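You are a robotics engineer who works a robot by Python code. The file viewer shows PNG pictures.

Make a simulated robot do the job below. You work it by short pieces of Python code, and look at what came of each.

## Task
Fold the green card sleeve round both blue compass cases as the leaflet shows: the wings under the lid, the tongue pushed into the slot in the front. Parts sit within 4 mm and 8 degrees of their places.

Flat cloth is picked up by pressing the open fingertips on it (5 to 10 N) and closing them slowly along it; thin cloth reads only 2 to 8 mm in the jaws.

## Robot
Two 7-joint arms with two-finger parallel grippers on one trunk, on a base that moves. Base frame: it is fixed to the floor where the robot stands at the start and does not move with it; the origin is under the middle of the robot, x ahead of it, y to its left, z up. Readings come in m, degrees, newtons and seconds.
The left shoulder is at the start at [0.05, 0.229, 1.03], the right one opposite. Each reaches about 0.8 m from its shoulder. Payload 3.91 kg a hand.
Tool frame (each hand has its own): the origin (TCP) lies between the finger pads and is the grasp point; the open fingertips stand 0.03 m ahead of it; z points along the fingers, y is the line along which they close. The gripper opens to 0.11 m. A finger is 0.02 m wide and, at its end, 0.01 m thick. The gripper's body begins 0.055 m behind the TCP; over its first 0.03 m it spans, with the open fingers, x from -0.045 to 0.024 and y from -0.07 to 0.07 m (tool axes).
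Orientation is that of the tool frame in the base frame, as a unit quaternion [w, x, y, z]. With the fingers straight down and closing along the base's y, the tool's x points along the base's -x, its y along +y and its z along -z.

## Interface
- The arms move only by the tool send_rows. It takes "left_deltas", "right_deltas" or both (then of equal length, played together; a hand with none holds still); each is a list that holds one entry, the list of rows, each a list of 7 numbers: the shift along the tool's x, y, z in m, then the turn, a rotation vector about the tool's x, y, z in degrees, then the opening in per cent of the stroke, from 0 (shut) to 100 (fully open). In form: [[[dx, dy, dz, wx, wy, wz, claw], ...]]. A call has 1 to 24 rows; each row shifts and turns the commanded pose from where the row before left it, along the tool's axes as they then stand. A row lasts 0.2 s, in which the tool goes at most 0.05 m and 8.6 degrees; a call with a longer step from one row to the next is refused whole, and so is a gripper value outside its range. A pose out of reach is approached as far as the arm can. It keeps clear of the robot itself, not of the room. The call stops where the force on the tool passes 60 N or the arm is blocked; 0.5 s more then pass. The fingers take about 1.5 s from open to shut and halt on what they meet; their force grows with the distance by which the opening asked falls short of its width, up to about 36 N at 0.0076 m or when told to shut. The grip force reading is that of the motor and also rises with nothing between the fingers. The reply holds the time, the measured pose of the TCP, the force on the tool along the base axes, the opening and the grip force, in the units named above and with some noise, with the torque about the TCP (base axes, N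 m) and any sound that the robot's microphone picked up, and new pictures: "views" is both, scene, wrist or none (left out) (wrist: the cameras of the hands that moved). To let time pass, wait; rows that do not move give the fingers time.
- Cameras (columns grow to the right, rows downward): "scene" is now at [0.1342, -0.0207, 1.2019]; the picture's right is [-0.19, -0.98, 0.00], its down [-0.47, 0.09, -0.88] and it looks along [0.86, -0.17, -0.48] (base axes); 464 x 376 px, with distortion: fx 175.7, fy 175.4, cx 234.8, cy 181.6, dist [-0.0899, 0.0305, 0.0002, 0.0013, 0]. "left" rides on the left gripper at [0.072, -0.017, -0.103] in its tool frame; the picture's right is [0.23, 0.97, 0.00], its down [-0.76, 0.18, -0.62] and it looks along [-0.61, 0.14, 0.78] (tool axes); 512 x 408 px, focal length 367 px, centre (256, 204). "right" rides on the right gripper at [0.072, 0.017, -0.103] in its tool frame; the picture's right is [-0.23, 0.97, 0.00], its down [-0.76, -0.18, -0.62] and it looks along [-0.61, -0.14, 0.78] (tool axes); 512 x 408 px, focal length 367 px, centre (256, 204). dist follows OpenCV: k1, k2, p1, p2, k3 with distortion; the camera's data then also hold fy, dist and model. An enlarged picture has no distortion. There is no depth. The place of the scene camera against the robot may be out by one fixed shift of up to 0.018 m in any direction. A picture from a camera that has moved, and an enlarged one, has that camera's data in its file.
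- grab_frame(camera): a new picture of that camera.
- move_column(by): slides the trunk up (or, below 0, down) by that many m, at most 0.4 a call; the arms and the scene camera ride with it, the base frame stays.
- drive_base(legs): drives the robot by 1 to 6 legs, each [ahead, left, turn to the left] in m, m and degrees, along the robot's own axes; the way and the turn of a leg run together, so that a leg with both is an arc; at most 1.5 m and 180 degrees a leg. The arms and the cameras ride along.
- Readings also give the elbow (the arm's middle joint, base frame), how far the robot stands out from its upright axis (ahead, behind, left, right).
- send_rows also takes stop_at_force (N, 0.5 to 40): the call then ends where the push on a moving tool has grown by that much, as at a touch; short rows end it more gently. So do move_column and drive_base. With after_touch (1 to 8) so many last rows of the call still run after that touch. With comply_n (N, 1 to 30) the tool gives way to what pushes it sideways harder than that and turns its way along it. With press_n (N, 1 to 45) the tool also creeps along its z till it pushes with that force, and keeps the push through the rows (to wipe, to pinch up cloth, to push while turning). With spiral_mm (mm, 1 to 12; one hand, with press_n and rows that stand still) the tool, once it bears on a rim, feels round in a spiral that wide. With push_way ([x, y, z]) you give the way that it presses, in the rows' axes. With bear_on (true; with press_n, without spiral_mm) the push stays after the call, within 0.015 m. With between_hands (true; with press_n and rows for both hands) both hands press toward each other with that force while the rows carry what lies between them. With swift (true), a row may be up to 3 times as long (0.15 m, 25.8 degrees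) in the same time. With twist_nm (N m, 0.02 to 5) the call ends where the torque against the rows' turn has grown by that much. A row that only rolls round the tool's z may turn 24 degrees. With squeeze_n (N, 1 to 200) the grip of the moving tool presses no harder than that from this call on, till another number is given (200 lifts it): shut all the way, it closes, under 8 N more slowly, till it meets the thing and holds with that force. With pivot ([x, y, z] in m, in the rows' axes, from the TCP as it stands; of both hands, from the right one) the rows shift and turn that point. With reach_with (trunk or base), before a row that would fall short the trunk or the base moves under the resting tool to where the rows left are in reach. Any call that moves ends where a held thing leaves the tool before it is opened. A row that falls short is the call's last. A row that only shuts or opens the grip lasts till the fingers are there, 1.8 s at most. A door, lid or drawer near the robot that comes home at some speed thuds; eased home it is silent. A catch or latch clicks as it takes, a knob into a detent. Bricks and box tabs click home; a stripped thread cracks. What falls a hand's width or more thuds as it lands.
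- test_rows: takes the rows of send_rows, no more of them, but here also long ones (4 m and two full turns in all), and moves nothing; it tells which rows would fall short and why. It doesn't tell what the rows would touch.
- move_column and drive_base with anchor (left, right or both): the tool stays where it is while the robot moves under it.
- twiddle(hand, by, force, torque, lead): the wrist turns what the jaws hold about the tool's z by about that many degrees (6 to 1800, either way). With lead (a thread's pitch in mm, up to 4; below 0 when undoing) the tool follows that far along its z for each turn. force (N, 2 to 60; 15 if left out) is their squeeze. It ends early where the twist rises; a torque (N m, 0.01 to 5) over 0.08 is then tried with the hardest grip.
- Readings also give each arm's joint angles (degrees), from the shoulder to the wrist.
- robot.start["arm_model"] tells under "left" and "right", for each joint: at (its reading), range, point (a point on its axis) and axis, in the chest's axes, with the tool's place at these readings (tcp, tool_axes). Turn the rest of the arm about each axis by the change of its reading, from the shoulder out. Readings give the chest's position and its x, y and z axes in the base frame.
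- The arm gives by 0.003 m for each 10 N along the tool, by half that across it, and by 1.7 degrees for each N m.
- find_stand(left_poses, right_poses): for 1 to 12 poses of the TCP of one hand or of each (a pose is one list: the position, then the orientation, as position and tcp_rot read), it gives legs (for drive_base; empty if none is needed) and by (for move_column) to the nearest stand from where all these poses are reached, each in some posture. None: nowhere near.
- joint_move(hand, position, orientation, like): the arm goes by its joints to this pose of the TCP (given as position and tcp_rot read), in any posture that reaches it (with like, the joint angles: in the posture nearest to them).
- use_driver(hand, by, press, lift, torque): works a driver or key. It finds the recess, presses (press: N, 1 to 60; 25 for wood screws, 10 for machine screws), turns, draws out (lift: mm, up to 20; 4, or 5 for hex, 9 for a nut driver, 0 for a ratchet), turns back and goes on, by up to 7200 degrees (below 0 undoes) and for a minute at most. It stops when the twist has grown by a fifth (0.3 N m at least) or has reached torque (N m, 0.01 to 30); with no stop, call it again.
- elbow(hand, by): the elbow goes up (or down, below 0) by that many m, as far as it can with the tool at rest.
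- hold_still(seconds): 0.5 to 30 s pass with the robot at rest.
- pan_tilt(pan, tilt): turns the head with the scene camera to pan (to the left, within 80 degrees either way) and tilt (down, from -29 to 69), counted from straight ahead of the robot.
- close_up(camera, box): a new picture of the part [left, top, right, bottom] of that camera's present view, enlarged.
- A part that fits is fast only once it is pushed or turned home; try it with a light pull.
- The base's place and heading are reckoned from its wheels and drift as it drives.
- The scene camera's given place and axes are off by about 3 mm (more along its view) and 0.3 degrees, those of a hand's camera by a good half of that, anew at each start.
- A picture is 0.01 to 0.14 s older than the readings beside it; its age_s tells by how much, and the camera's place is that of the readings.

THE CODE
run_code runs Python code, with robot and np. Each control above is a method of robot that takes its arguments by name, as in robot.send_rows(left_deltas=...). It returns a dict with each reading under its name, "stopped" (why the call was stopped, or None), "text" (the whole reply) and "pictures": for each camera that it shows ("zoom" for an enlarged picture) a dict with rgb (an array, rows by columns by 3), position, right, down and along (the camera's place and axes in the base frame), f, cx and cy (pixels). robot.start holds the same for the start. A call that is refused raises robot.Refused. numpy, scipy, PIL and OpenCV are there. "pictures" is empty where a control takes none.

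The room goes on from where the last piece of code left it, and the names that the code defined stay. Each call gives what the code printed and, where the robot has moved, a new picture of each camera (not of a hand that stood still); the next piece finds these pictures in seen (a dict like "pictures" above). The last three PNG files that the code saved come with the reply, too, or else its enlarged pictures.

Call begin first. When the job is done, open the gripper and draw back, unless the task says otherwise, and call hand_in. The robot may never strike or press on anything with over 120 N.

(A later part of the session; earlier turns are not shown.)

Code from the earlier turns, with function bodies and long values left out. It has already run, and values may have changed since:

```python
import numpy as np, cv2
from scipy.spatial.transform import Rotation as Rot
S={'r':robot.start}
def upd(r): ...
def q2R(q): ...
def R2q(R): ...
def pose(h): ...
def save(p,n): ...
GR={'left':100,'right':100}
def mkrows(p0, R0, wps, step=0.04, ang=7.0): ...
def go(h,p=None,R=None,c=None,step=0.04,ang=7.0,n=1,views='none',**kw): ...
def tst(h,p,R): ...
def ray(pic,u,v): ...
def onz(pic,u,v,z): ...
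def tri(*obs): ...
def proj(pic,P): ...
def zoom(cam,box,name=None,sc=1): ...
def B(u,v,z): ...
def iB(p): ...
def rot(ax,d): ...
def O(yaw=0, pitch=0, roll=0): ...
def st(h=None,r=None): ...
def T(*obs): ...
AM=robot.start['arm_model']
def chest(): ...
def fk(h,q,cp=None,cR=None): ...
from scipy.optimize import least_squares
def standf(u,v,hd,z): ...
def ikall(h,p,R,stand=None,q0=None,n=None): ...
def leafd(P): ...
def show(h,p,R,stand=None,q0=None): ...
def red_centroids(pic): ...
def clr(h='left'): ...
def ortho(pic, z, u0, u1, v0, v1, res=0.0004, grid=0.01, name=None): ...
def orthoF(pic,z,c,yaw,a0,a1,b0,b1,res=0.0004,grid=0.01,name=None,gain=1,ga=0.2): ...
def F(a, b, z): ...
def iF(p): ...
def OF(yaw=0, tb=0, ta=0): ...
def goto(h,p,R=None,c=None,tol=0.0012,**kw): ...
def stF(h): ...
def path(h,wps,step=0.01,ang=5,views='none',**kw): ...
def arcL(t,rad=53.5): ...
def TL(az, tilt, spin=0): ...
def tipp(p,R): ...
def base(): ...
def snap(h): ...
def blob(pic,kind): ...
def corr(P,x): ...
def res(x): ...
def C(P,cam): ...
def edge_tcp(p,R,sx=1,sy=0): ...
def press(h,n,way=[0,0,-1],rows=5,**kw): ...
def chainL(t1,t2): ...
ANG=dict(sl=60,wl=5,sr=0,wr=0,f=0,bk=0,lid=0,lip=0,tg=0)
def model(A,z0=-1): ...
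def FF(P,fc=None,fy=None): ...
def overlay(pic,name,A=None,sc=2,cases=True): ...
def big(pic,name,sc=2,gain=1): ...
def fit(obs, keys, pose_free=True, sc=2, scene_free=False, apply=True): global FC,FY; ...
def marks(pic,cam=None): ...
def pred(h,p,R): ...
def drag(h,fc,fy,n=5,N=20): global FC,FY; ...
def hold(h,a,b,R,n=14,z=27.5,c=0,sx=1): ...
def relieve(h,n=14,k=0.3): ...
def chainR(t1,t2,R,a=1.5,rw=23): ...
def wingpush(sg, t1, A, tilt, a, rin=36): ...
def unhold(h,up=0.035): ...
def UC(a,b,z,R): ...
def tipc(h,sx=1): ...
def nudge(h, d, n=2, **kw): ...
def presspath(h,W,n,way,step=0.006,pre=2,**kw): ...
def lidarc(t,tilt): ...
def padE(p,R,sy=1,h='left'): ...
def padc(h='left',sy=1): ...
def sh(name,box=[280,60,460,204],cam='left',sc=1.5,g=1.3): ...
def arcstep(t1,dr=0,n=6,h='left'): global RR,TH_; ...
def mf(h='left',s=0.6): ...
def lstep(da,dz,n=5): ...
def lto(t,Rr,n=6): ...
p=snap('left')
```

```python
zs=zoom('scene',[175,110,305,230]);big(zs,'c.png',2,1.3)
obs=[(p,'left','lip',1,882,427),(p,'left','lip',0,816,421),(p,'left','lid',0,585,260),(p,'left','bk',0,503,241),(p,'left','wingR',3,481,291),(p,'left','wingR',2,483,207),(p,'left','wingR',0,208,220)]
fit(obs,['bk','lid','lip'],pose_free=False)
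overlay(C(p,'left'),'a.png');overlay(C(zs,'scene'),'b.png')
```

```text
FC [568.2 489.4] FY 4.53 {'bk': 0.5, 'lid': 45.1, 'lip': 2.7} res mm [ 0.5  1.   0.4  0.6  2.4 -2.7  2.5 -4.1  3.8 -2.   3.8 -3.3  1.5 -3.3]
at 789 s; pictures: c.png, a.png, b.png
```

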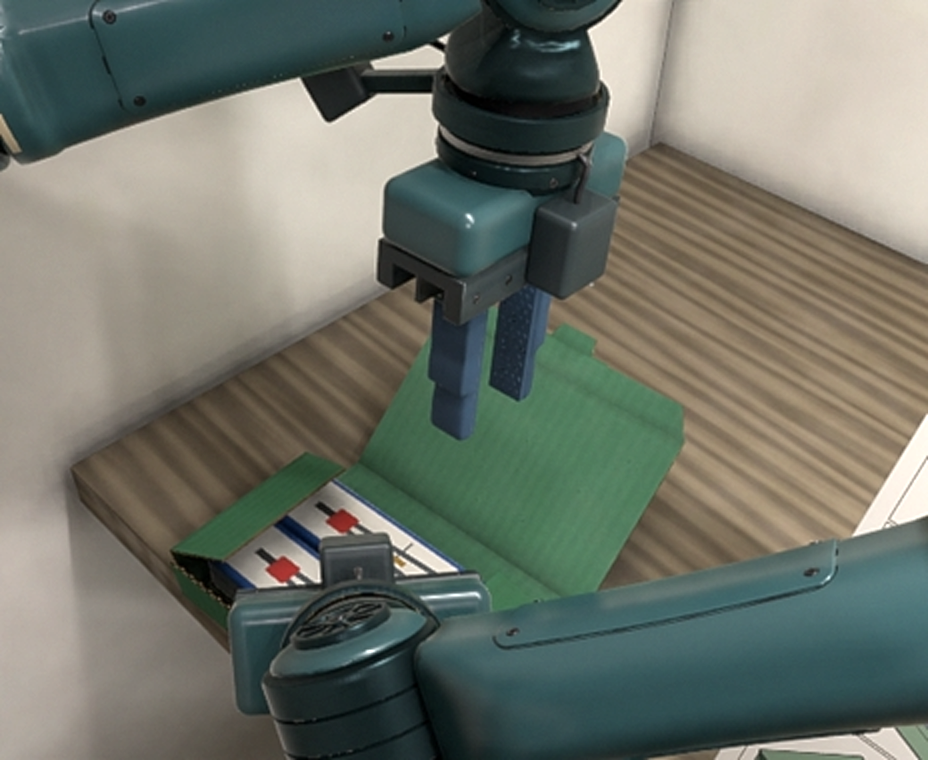

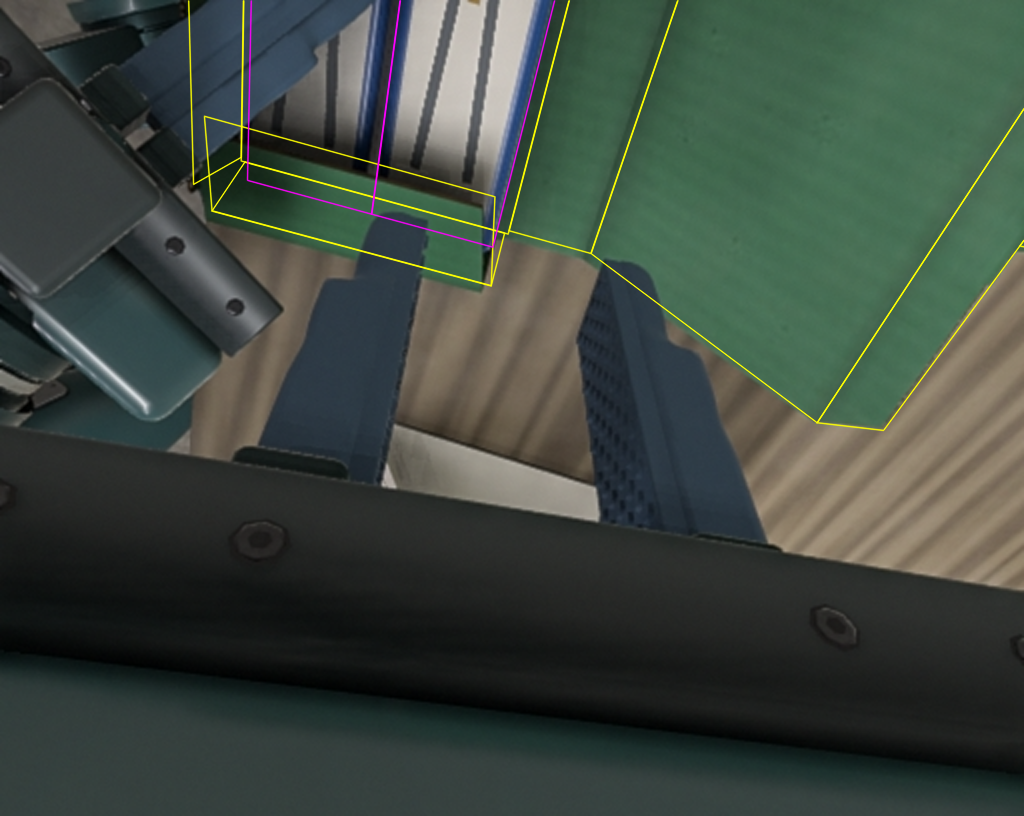

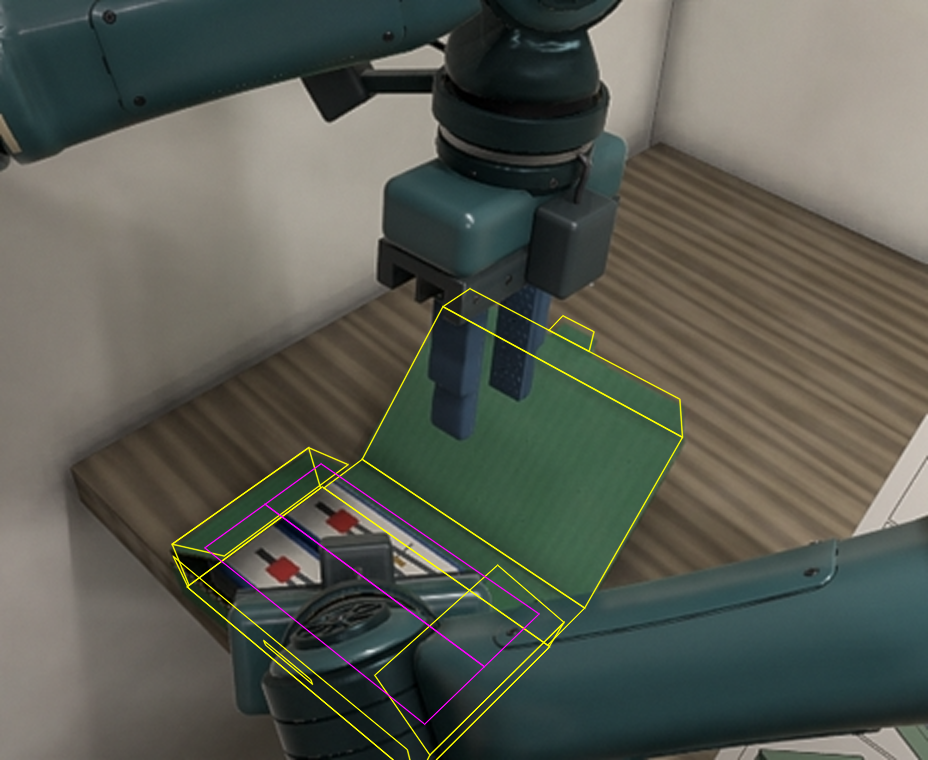

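```python
RK=OF(-90,0,-10)
GR['left']=45
go('left',c=45,squeeze_n=200)
tp=padE(F(197,31,122),RK)
pred('left',tp,RK);pred('left',padE(F(195,31,76),RK),RK)
go('left',tp,RK,step=0.02);print(padc());clr('left')
print(tipc('right').round(1))
RH=pose('right')[1]
RH=TL(48,48)
pred('right',edge_tcp(F(-26,-38,27.5),RH),RH)
print(robot.test_rows(right_deltas=[mkrows(*pose('right'),[(edge_tcp(F(-26,-38,50),RH),RH,0),(edge_tcp(F(-26,-38,27),RH),RH,0)],0.02)])['text'])
```

```text
left p [0.6322 0.4614 0.9748] z [-0.099 -0.009 -0.995] y [ 0.991  0.084 -0.099] F [ 0.3 -0.3  0.3] w 0.05 gf 0.1 el [0.38 0.59 1.12] j [  81   34  -76   89   86 -103  -55] stop None t 789.2
pred [(-115, [0.48, 0.47, 1.17], 0.25, 20), (-100, [0.48, 0.47, 1.16], 0.25, 20), (-85, [0.48, 0.47, 1.15], 0.25, 20), (-70, [0.48, 0.47, 1.14], 0.25, 20)]
pred [(-115, [0.48, 0.47, 1.14], 0.24, 19), (-100, [0.48, 0.47, 1.13], 0.24, 19), (-85, [0.48, 0.47, 1.12], 0.24, 19), (-70, [0.48, 0.47, 1.12], 0.24, 19)]
left p [0.743  0.5354 0.9563] z [-0.178 -0.022 -0.984] y [ 0.98   0.08  -0.179] F [0.3 0.2 1.6] w 0.05 gf 0.0 el [0.48 0.48 1.14] j [  87    5  -80   21   79 -101  -94] stop None t 791.1
[197.1  31.9 121.1]
leaf clearance 0.248 max v 0.54
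[-12.1  -9.3  27.4]
pred [(-115, [0.63, 0.11, 1.1], 0.12, 94), (-100, [0.62, 0.08, 1.02], 0.09, 94)]
every row is in reach
at 791 s; pictures: scene, left
```

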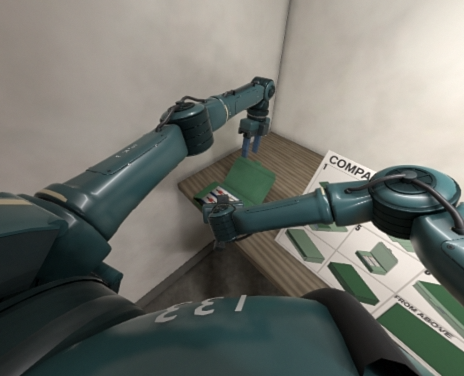

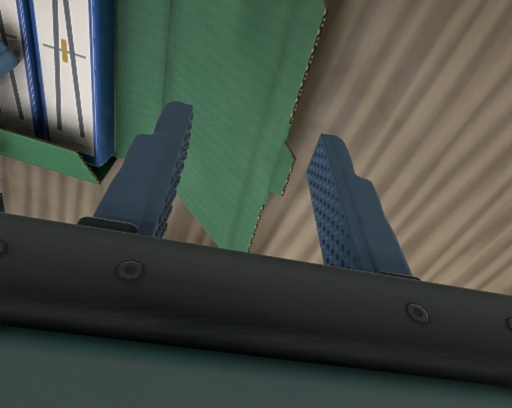

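```python
unhold('right',0.025)
h='right'
go(h,edge_tcp(F(-25,-35,27.5+25),RH),RH,step=0.012);clr(h)
go(h,edge_tcp(F(-25,-35,27.5+6),RH),RH,step=0.005,stop_at_force=3)
go(h,edge_tcp(F(-25,-35,27.5-4),RH),RH,step=0.001,stop_at_force=3)
press(h,20);print(tipc('right').round(1));clr(h)
pr=snap('right');big(pr,'a.png',2,1.4);p=snap('left');big(p,'b.png',2,1.2);marks(p,'left')
```

```text
right p [0.5475 0.4664 0.8561] z [ 0.452  0.597 -0.663] y [-0.797  0.605  0.001] F [ 0.6 -0.1  7.9] w 0.0002 gf 28.3 el [0.61 0.14 1.12] j [  85  -16 -119   87 -149   62  -76] stop None t 791.8
right p [0.5472 0.4665 0.8786] z [ 0.453  0.597 -0.662] y [-0.796  0.606  0.002] F [0.9 0.5 0.2] w 0.0002 gf 28.1 el [0.62 0.13 1.14] j [  88  -15 -117   89 -147   64  -78] stop None t 792.9
right p [0.5375 0.4386 0.88  ] z [ 0.451  0.591 -0.669] y [-0.797  0.603 -0.004] F [0.3 1.  0. ] w 0.0002 gf 27.8 el [0.63 0.12 1.14] j [  89  -13 -117   96 -148   67  -75] stop None t 793.9
leaf clearance 0.145 max v 0.361
right p [0.5355 0.4414 0.8629] z [ 0.456  0.587 -0.669] y [-0.792  0.611 -0.004] F [-0.6 -0.2  0. ] w 0.0002 gf 28.4 el [0.62 0.13 1.13] j [  86  -14 -119   94 -149   67  -74] stop None t 795.2
right p [0.5358 0.4405 0.8559] z [ 0.453  0.589 -0.669] y [-0.791  0.611  0.003] F [-0.1 -0.4  0.4] w 0.0002 gf 28.1 el [0.62 0.13 1.13] j [  86  -14 -119   94 -150   66  -73] stop stopped in row 10 (right hand): the force on the tool changed by as much as was asked; the commanded pose now lies on the row's line, as far along as the tool got t 797.8
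right F-frame [-35.9 -45.4  54.8] z [ 0.507  0.561 -0.654] y [-0.739  0.673  0.005] force [ 1.2 -0.3 20.7] w 0.0002 gf 27.8 None []
[-25.1 -33.4  27.6]
leaf clearance 0.142 max v 0.363
red []
gold [[27.7, -0.1]]
at 800 s; pictures: scene, right, a.png, b.png
```

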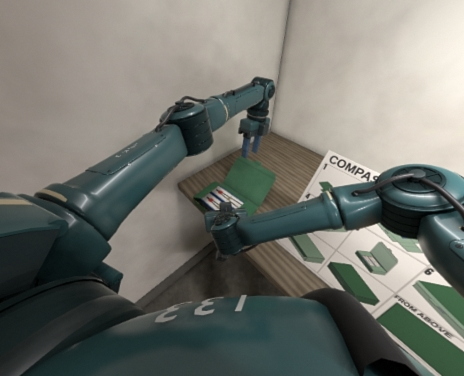

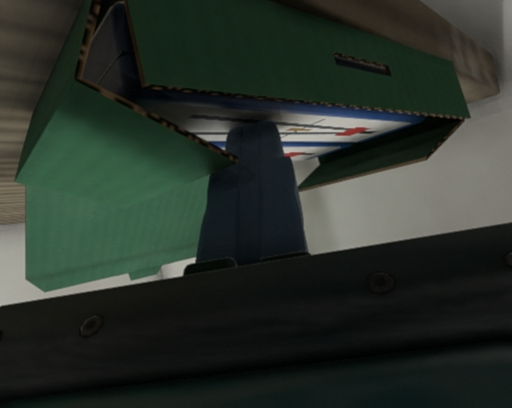

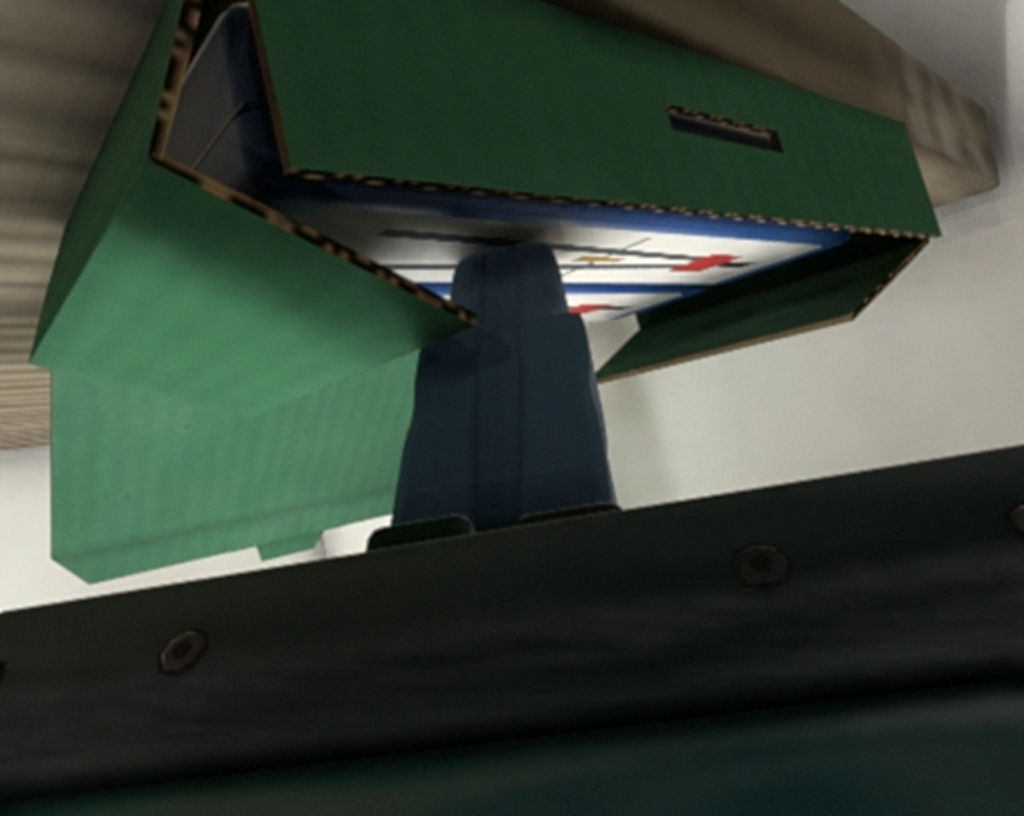

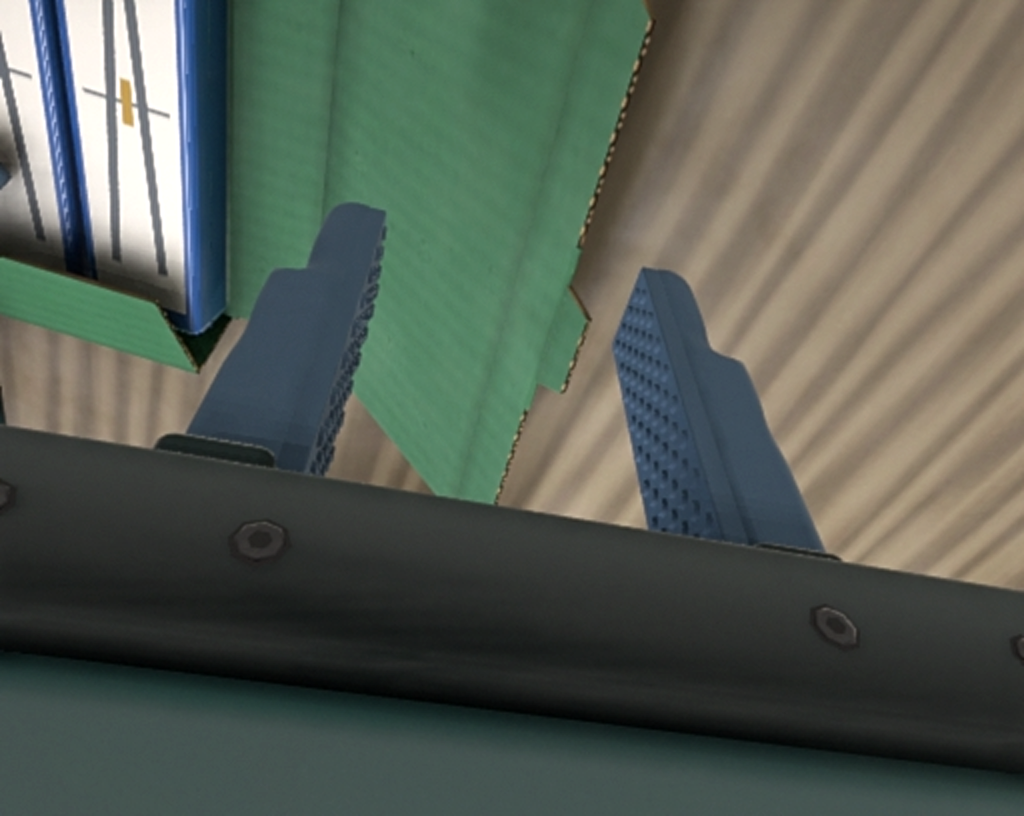

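```python
obs=[(p,'left','lip',2,652,20),(p,'left','tg',0,538,384),(p,'left','tg',3,571,286),(p,'left','tg',2,589,320),(p,'left','tg',1,564,392),(p,'left','bk',0,232,316),(p,'left','wingR',3,198,371),(p,'left','wingR',2,158,305),
(pr,'right','front',1,288,173),(pr,'right','front',2,939,236),(pr,'right','lip',1,91,584),(pr,'right','lip',0,51,557),(pr,'right','wingR',3,30,359)]
fit(obs,['lid','lip','f'])
M=model(ANG);e=M['lip'][1];print(e)
go('left',padE(F(e[0]+7,31,e[2]-13),RK),RK,step=0.012);print(padc())
p=snap('left');big(p,'a.png',2,1.2)
path('left',[(padE(F(e[0]-4,31,e[2]-11),RK),RK),(padE(F(153,31,100),RK),RK),(padE(F(138,31,110),RK),RK)],step=0.005);print(padc(),mf())
p=snap('left');big(p,'b.png',2,1.2);pr=snap('right');big(pr,'c.png',2,1.4)
```

```text
FC [567.5 488.1] FY 4.83 {'lid': 42.3, 'lip': 2.4, 'f': 81.2} res mm [-0.2 -0.7 -0.7 -2.3 -1.5 -0.6  0.3 -0.2  0.3 -0.4  3.4 -1.   1.1 -1.4
 -1.1 -2.5 -1.2 -0.9  0.   0.2 -3.3  0.3 -2.7  0.5  1.1  1.1]
[183.92527258 -78.          88.07500423]
left p [0.7353 0.5337 0.9126] z [-0.177 -0.015 -0.984] y [ 0.981  0.073 -0.177] F [ 0.2 -0.5 -0.2] w 0.05 gf 0.1 el [0.47 0.49 1.12] j [ 82   8 -80  27  78 -97 -92] stop None t 801.1
[190.3  31.   77.4]
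left F-frame [119.   29.4 141.1] z [-0.173  0.001 -0.985] y [ 0.985  0.001 -0.173] force [0.7 0.1 1.1] w 0.05 gf 0.7 None []
[138.4  29.4 107.2] [ 0.53 -0.26  0.14]
at 807 s; pictures: scene, left, a.png, b.png, c.png
```

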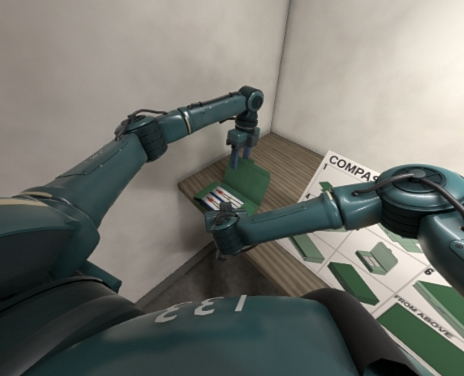

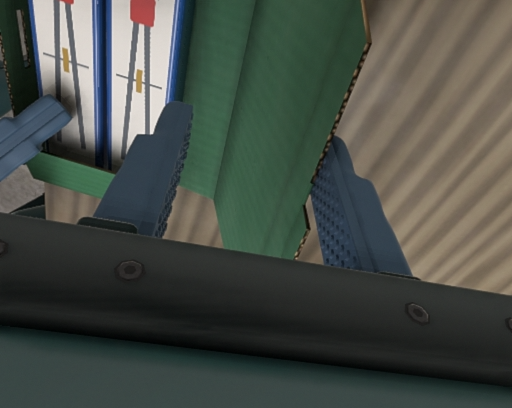

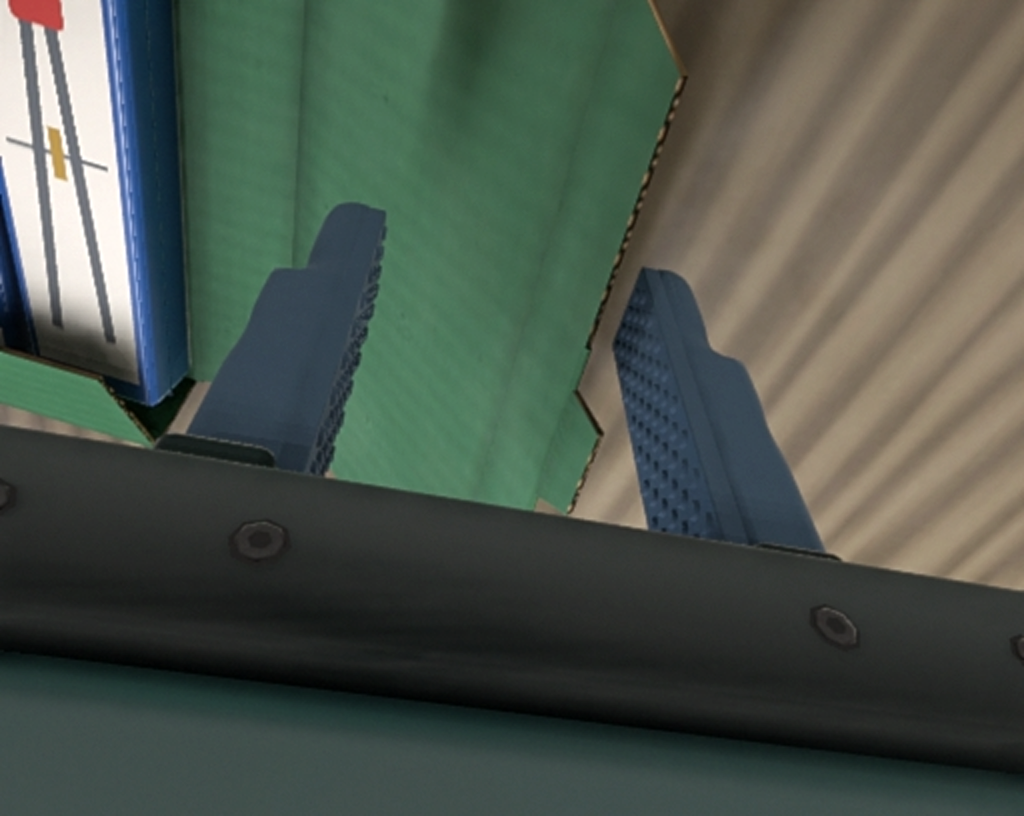

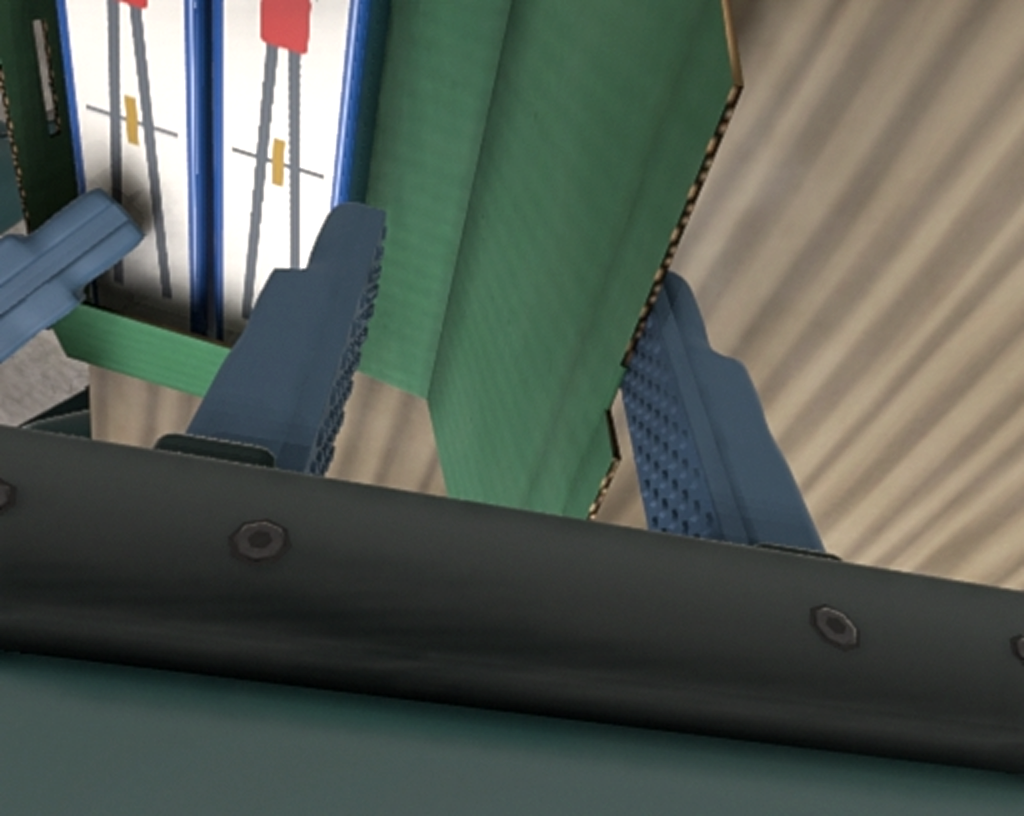

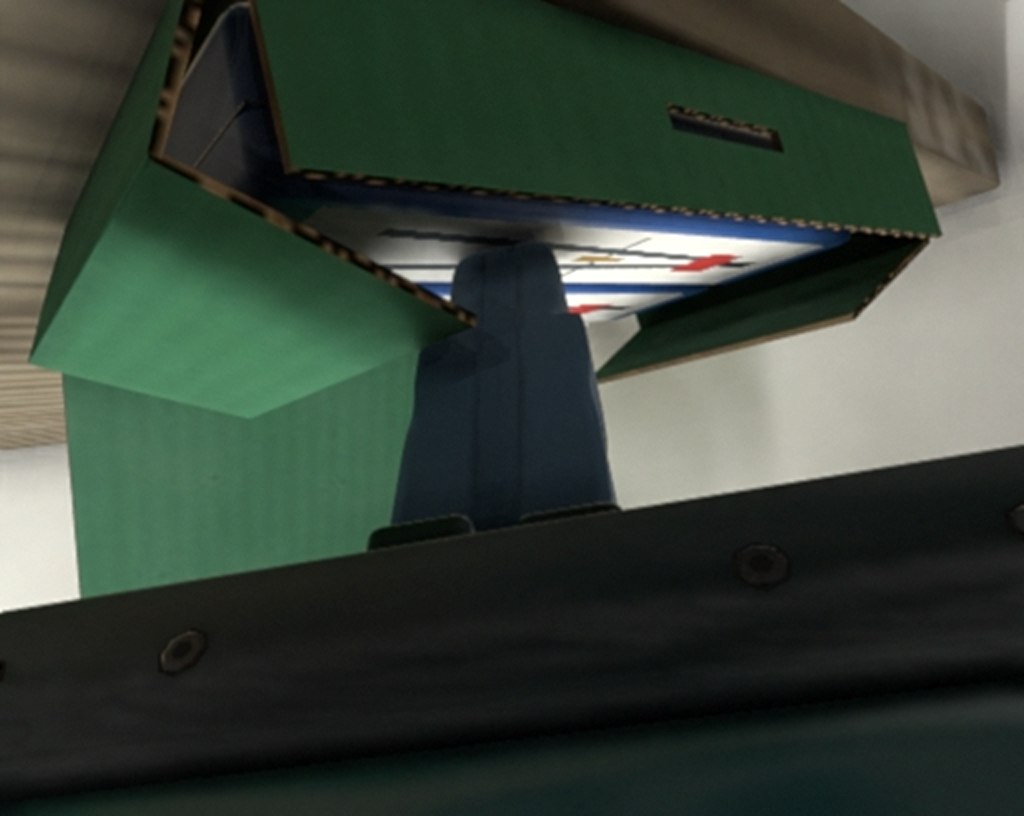

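```python
def onpad(pic,u,v,w,h='left'):
    P=C(pic,h);o,d=ray(P,u/2,v/2);t,R=pic['tcp'];o=R.T@(o-t);d=R.T@d
    s=(w/2-o[1])/d[1];return ((o+s*d)*1000).round(1)
print(onpad(p,668,275,0.05),onpad(p,627,365,0.05),onpad(p,743,88,0.05))
obs=[(p,'left','lip',2,741,88),(p,'left','tg',3,609,410),(p,'left','tg',2,617,456),(p,'left','lid',0,428,400)]
fit(obs,['bk','lid','lip'],pose_free=False);print(model(ANG)['lip'][1])
GR['left']=20
r=lstep(-2,6,6)
p=snap('left');big(p,'a.png',2,1.2);print(padc(),S['r']['left_grip_width'])
```

```text
[13.9 25.  17. ] [-8.1 25.  19.1] [46.7 25.  17.8]
FC [567.5 488.1] FY 4.83 {'bk': 11.8, 'lid': 53.2, 'lip': 13.1} res mm [ 0.3 -0.8  0.1 -0.2 -0.3  1.   0.8  0. ]
[139.27398348 -78.         125.19541621]
pad [122.1  30.  114.4] r 135.5 f [ 0.3  0.8 -0.5] w 0.0219 0.1 None 807.9
[122.2  30.1 114.5] 0.0219
at 808 s; pictures: scene, left, a.png
```

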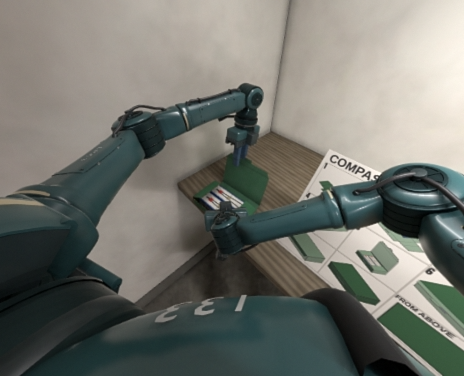

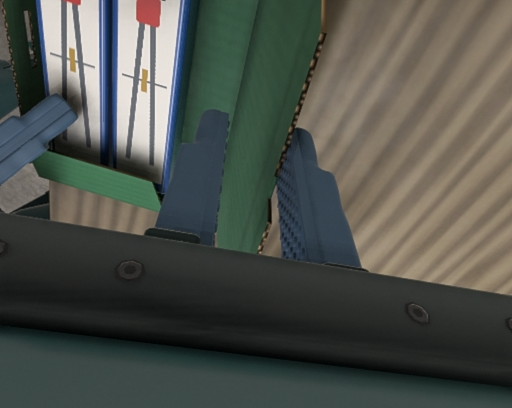

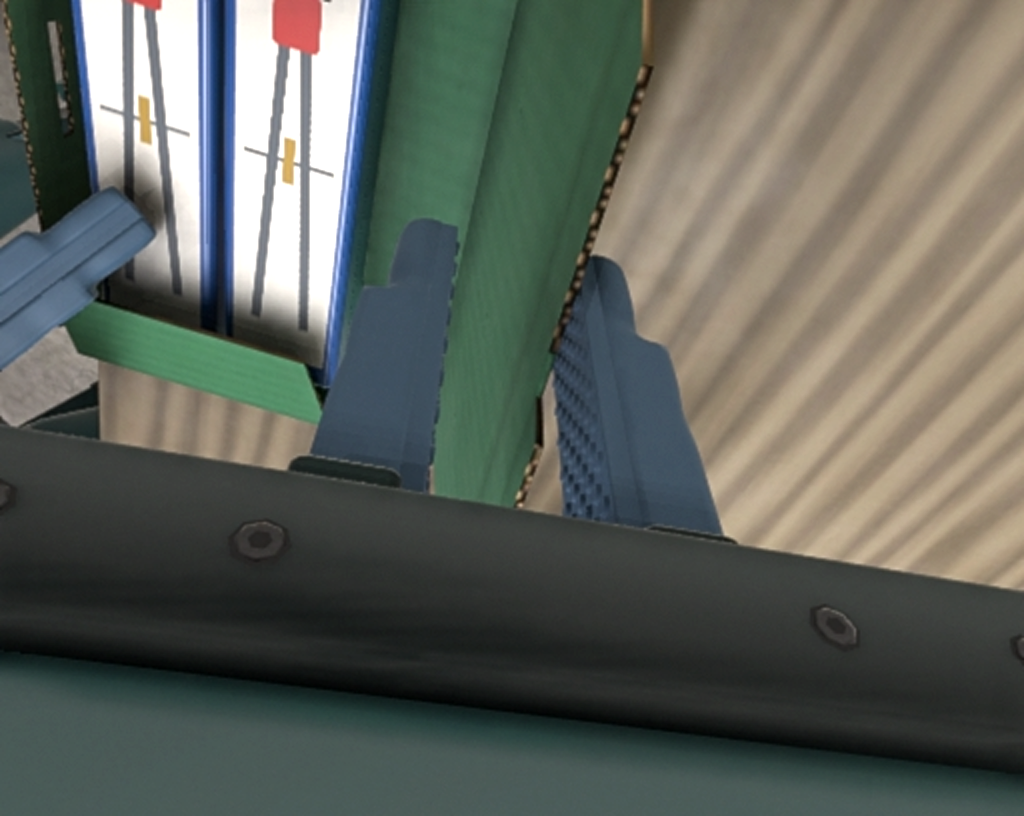

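```python
print(onpad(p,592,255,0.0219),onpad(p,556,350,0.0219))
GR['left']=10;r=lstep(3,0,4)
go('left',c=0);stF('left');print(mf(),padc())
p=snap('left');big(p,'a.png',2,1.2);zs=zoom('scene',[175,110,305,230]);big(zs,'b.png',2,1.3)
```

```text
[18.2 10.9  9.8] [-3.8 11.  13.1]
pad [119.1  29.7 116.1] r 135.5 f [-0.   0.2  0.9] w 0.0113 0.2 None 809.9
left p [0.6835 0.5275 0.9478] z [-0.171 -0.01  -0.985] y [ 0.982  0.08  -0.171] F [-0.3 -1.   0.2] w 0.0007 gf 35.8 el [0.42 0.56 1.12] j [  82   25  -78   60   82 -103  -75] stop None t 810.5
left F-frame [118.9  29.5 146.6] z [-0.171  0.005 -0.985] y [ 0.985 -0.003 -0.171] force [-0.4 -1.   0.2] w 0.0007 gf 35.8 None []
[ 0.44 -0.    0.02] [114.   29.5 117. ]
at 812 s; pictures: scene, left, a.png, b.png
```

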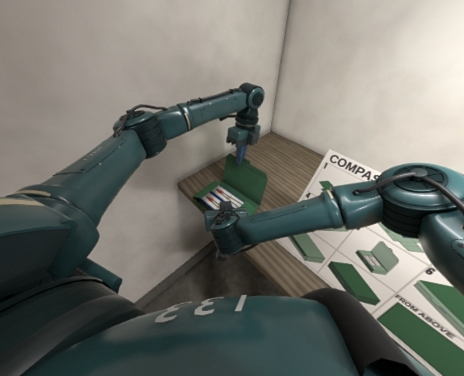

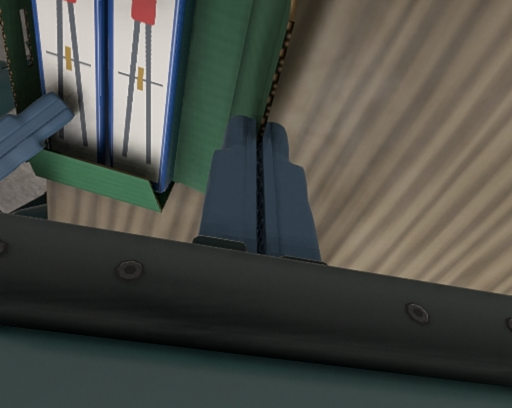

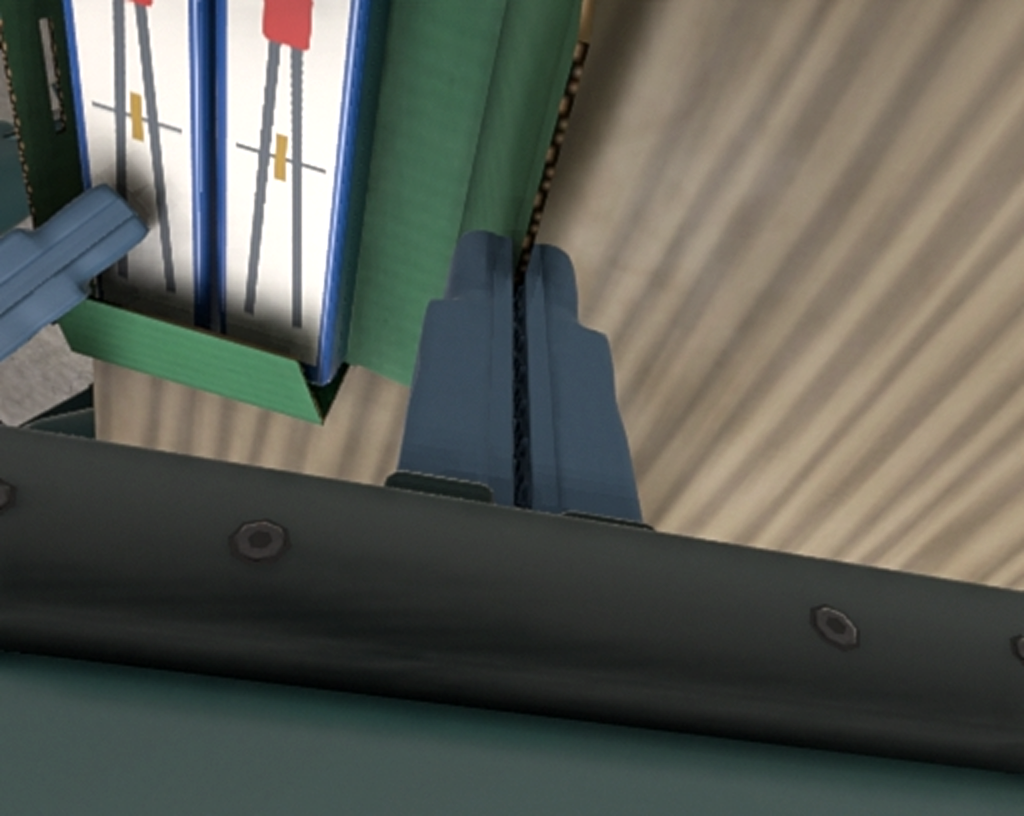

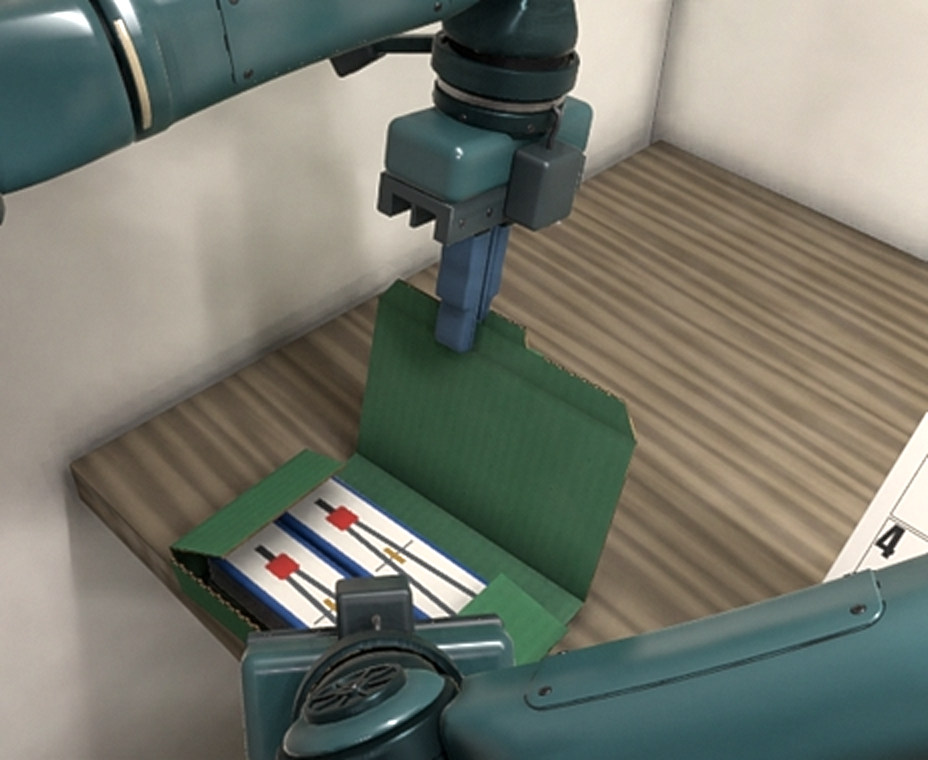

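```python
DL=0.0
def Hlip(be,al): 
    be,al=np.radians([be,al]);return np.array([54.5+34.5*np.cos(be)+(112+DL)*np.cos(al),-1+34.5*np.sin(be)+(112+DL)*np.sin(al)])
def lipp(be,al,dl=0,b=29.5):
    H=Hlip(be,al);R=OF(-90,0,al-90+dl);return F(H[0],b,H[1])-0.03*R[:,2],R
def moms(be,al):
    f=mf(s=1.0);H=Hlip(be,al);be_=np.radians(be);h1=np.array([54.5+34.5*np.cos(be_),-1+34.5*np.sin(be_)])
    m=lambda o: round(float((H[0]-o[0])*-f[2]-(H[1]-o[1])*-f[0]))
    print((be,al),'tip',padc(),'f',f,'Mback',m((54.5,-1)),'Mlid',m(h1),'Nmm')
for be,al in [(93,135),(93,150)]: pred('left',*lipp(be,al))
moms(15,77)
for be,al in [(30,85),(45,97)]:
    path('left',[lipp(be,al)],step=0.004,ang=3,stop_at_force=6);moms(be,al)
clr('left')
p=snap('left');big(p,'a.png',2,1.2);zs=zoom('scene',[175,110,305,230]);big(zs,'b.png',2,1.3)
```

```text
pred [(-115, [0.13, 0.64, 1.15], 0.35, 137), (-100, [0.13, 0.64, 1.14], 0.35, 137), (-85, [0.12, 0.64, 1.13], 0.35, 137), (-70, [0.12, 0.64, 1.12], 0.35, 137)]
pred [(-115, [0.1, 0.63, 1.14], 0.36, 137), (-100, [0.1, 0.63, 1.14], 0.36, 137), (-85, [0.1, 0.63, 1.13], 0.36, 137), (-70, [0.09, 0.63, 1.13], 0.36, 137)]
(15, 77) tip [114.   29.5 117. ] f [-0.11  0.25  0.27] Mback -29 Mlid -19 Nmm
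left F-frame [ 96.9  29.1 157.8] z [-0.086  0.004 -0.996] y [ 0.996 -0.002 -0.086] force [ 0.1 -1.6 -3. ] w 0.0007 gf 36.2 None []
(30, 85) tip [ 94.9  29.1 128.4] f [ 0.09 -1.54 -2.65] Mback 117 Mlid 36 Nmm
left F-frame [ 61.8  29.8 163.6] z [ 0.126  0.003 -0.992] y [ 0.992 -0.     0.126] force [ 0.9  1.5 -1.2] w 0.0007 gf 36.5 None []
(45, 97) tip [ 66.3  29.8 133.9] f [ 0.47 -0.61 -2.18] Mback 87 Mlid 22 Nmm
leaf clearance 0.27 max v 0.622
at 819 s; pictures: scene, left, a.png, b.png
```

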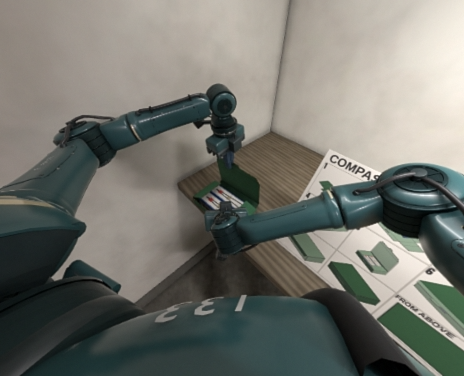

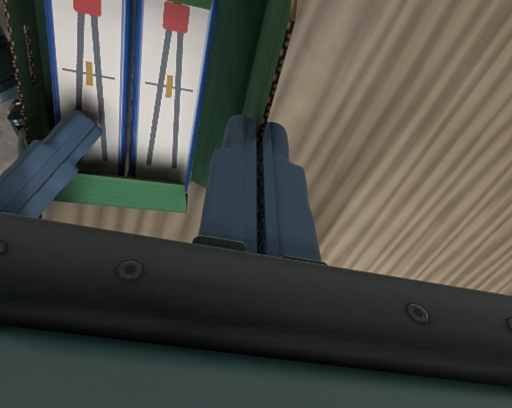

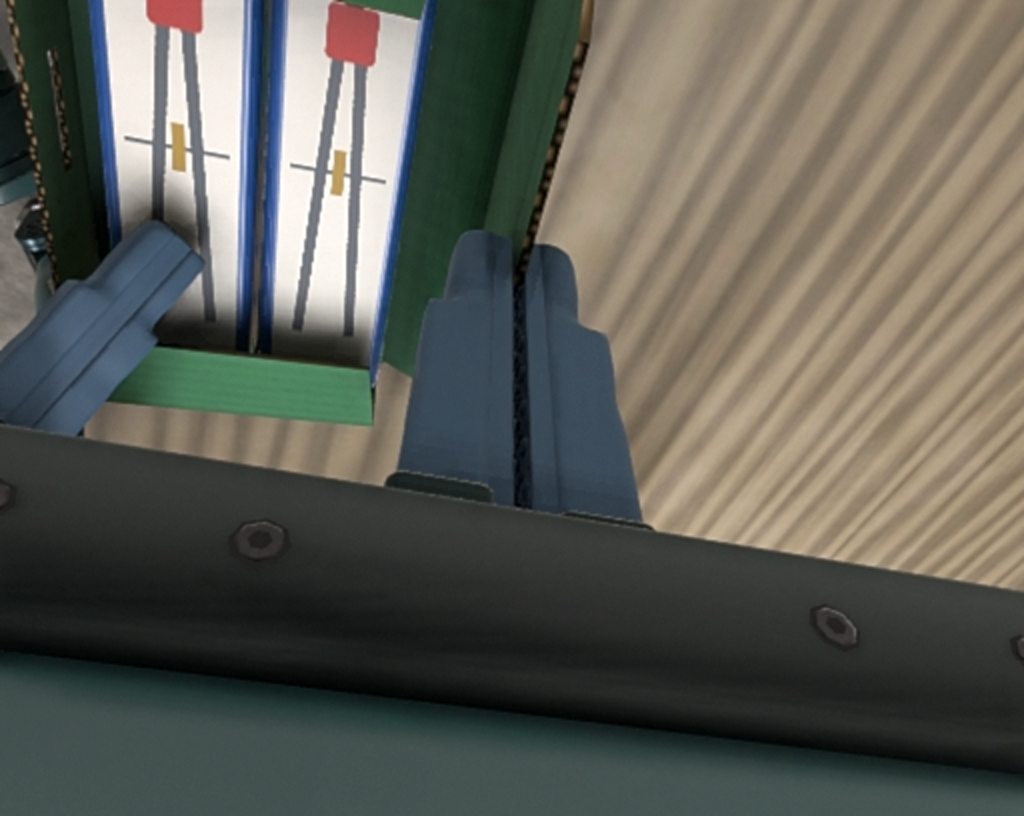

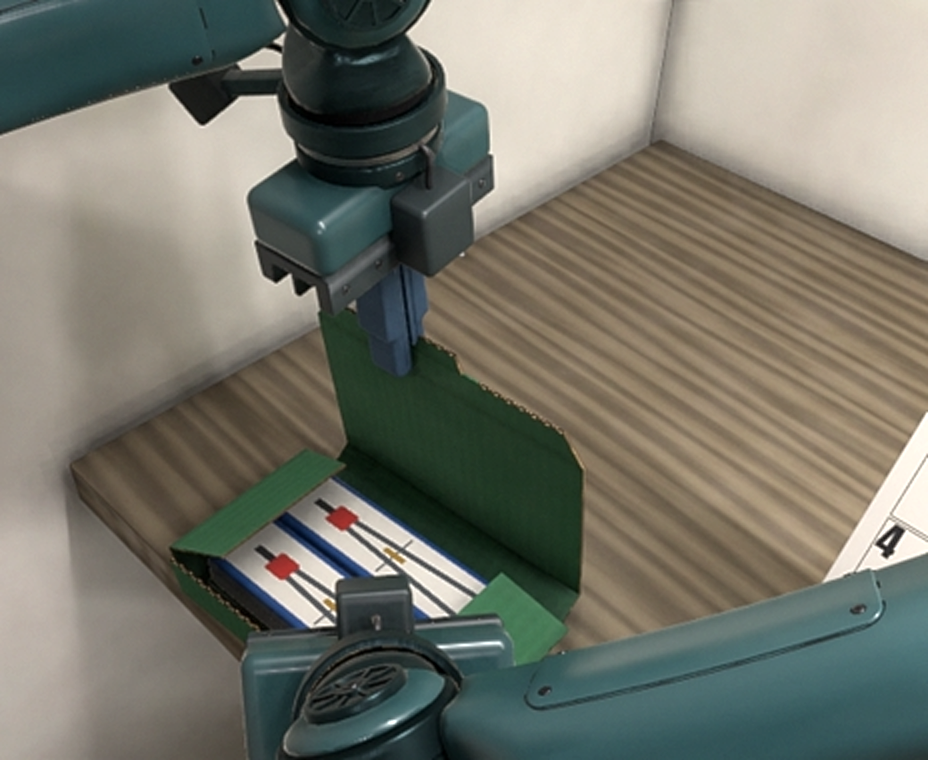

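```python
print(AM['left']['range']); st('left')
def swiv(h,p,R,q0=None,stand=None,zs=(0.85,0.95,1.05,1.15,1.25,1.32,1.4)):
    cp,cR=stand if stand else (None,None)
    lo,hi=np.array(AM[h]['range']).T;q0=np.array(q0 if q0 is not None else S['r'][h+'_joint angles'],float);out=[]
    z0=fk(h,q0,cp,cR)[2][3][2]
    for seq in ([z for z in zs if z>=z0],[z for z in zs if z<z0][::-1]):
        q=q0
        for z in seq:
            def f(x):
                pp,RR,P,A=fk(h,x,cp,cR);return np.r_[(pp-p)*1000,np.degrees(Rot.from_matrix(RR@R.T).as_rotvec())*3,(P[3][2]-z)*30]
            s=least_squares(f,np.clip(q,lo+1,hi-1),bounds=(lo,hi),max_nfev=40);q=s.x
            P=fk(h,q,cp,cR)[2];out.append((z,round(float(np.linalg.norm(s.fun[:6])),1),iB(P[3]).round(3).tolist(),q.round().astype(int).tolist()))
    for o in sorted(out): print('  ',o)
for be,al,dl in [(45,97,0),(70,116,-10),(93,135,-15),(93,150,-20)]:
    print(be,al);swiv('left',*lipp(be,al,dl))
```

```text
[[-66.0, 170.0], [-23.0, 147.0], [-147.0, 147.0], [2.0, 144.0], [-164.0, 164.0], [-115.0, 115.0], [-172.0, 172.0]]
left p [0.627  0.523  0.9648] z [ 0.127  0.012 -0.992] y [0.988 0.083 0.128] F [ 0.3 -0.1 -2. ] w 0.0007 gf 35.6 el [0.32 0.62 1.11] j [ 77  46 -73  96  78 -92 -62] stop None t 819.4
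45 97
   (0.85, 0.3, [0.346, 0.57, 1.006], [53, 31, -35, 95, 54, -115, -72])
   (0.95, 0.1, [0.346, 0.57, 1.006], [53, 31, -35, 95, 54, -115, -72])
   (1.05, 0.0, [0.333, 0.6, 1.05], [62, 39, -50, 95, 66, -105, -66])
   (1.15, 0.0, [0.322, 0.625, 1.15], [89, 47, -88, 95, 86, -85, -61])
   (1.25, 0.0, [0.331, 0.605, 1.25], [115, 41, -126, 95, 105, -64, -63])
   (1.32, 0.0, [0.349, 0.565, 1.308], [128, 30, -147, 95, 122, -50, -70])
   (1.4, 0.1, [0.349, 0.565, 1.308], [128, 30, -147, 95, 122, -50, -70])
70 116
   (0.85, 0.2, [0.29, 0.564, 0.96], [37, 34, -21, 114, 50, -115, -72])
   (0.95, 0.0, [0.29, 0.564, 0.96], [37, 34, -21, 114, 50, -115, -72])
   (1.05, 0.0, [0.259, 0.625, 1.05], [54, 53, -48, 114, 67, -96, -60])
   (1.15, 0.0, [0.251, 0.645, 1.15], [88, 60, -90, 114, 79, -76, -54])
   (1.25, 0.0, [0.264, 0.628, 1.25], [122, 53, -132, 114, 91, -56, -52])
   (1.32, 0.0, [0.279, 0.605, 1.296], [133, 45, -147, 114, 99, -45, -54])
   (1.4, 0.1, [0.279, 0.604, 1.297], [133, 45, -147, 114, 99, -45, -54])
93 135
   (0.85, 0.0, [0.248, 0.453, 0.87], [14, 16, 6, 132, 29, -115, -96])
   (0.95, 0.0, [0.179, 0.571, 0.95], [15, 46, -10, 132, 49, -95, -71])
   (1.05, 0.0, [0.16, 0.628, 1.05], [30, 67, -34, 132, 58, -76, -57])
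   (1.15, 0.0, [0.168, 0.647, 1.15], [89, 76, -100, 132, 62, -59, -46])
   (1.25, 0.0, [0.19, 0.64, 1.228], [130, 66, -147, 132, 62, -44, -36])
   (1.32, 0.1, [0.191, 0.64, 1.228], [130, 66, -147, 132, 62, -44, -36])
   (1.4, 0.2, [0.191, 0.64, 1.229], [130, 66, -147, 132, 62, -44, -36])
93 150
   (0.85, 0.0, [0.191, 0.397, 0.85], [-1, 10, 14, 137, 29, -100, -105])
   (0.95, 0.0, [0.104, 0.55, 0.95], [-6, 49, -1, 137, 43, -75, -73])
   (1.05, 0.0, [0.101, 0.613, 1.05], [1, 71, -17, 137, 44, -59, -55])
   (1.15, 0.0, [0.129, 0.64, 1.15], [94, 83, -118, 137, 39, -45, -34])
   (1.25, 0.1, [0.142, 0.643, 1.178], [121, 78, -147, 137, 36, -42, -27])
   (1.32, 0.2, [0.143, 0.643, 1.178], [121, 78, -147, 137, 36, -42, -27])
   (1.4, 0.3, [0.143, 0.643, 1.178], [121, 78, -147, 137, 36, -42, -27])
at 819 s; pictures: none, as the robot has not moved
```

```python
r=upd(robot.elbow(hand='left',by=-0.075));st('left');print(padc())
for be,al,dl in [(57,106,-4),(69,115,-8),(80,124,-12)]:
    r=path('left',[lipp(be,al,dl)],step=0.004,ang=3,stop_at_force=6);moms(be,al);clr('left');print(iB(S['r']['left_elbow']).round(3))
    if r['stopped'] or iB(S['r']['left_elbow'])[1]>0.635: break
p=snap('left');big(p,'a.png',2,1.2);zs=zoom('scene',[175,110,305,230]);big(zs,'b.png',2,1.3);pr=snap('right');big(pr,'c.png',2,1.4)
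```

```text
left p [0.6268 0.5232 0.9653] z [ 0.127  0.012 -0.992] y [0.988 0.083 0.128] F [ 0.7 -1.8 -0.8] w 0.0007 gf 35.9 el [0.34 0.59 1.04] j [  59   38  -46   96   63 -107  -68] stop None t 820.6
[ 66.2  30.  134.4]
left F-frame [ 35.8  29.3 164.2] z [ 0.203  0.001 -0.979] y [ 0.979 -0.001  0.203] force [ 1.   2.2 -1.4] w 0.0007 gf 35.8 None []
(57, 106) tip [ 42.1  29.3 135. ] f [ 1.04  2.81 -1.83] Mback 120 Mlid 55 Nmm
leaf clearance 0.285 max v 0.616
[0.295 0.616 1.056]
left F-frame [ 11.3  29.6 160.8] z [ 0.296  0.    -0.955] y [ 0.955 -0.001  0.296] force [ 1.8  3.1 -1.5] w 0.0007 gf 36.3 None []
(69, 115) tip [ 20.6  29.6 132.2] f [ 1.48  3.81 -1.66] Mback 140 Mlid 72 Nmm
leaf clearance 0.302 max v 0.625
[0.257 0.625 1.05 ]
left F-frame [-12.5  30.2 154.1] z [ 0.375  0.    -0.927] y [0.927 0.008 0.375] force [ 1.9  6.  -2.1] w 0.0007 gf 36.1 None []
(80, 124) tip [ -1.   30.2 126.6] f [ 2.25  5.78 -1.58] Mback 196 Mlid 110 Nmm
leaf clearance 0.318 max v 0.632
[0.216 0.634 1.057]
at 830 s; pictures: scene, left, a.png, b.png, c.png
```

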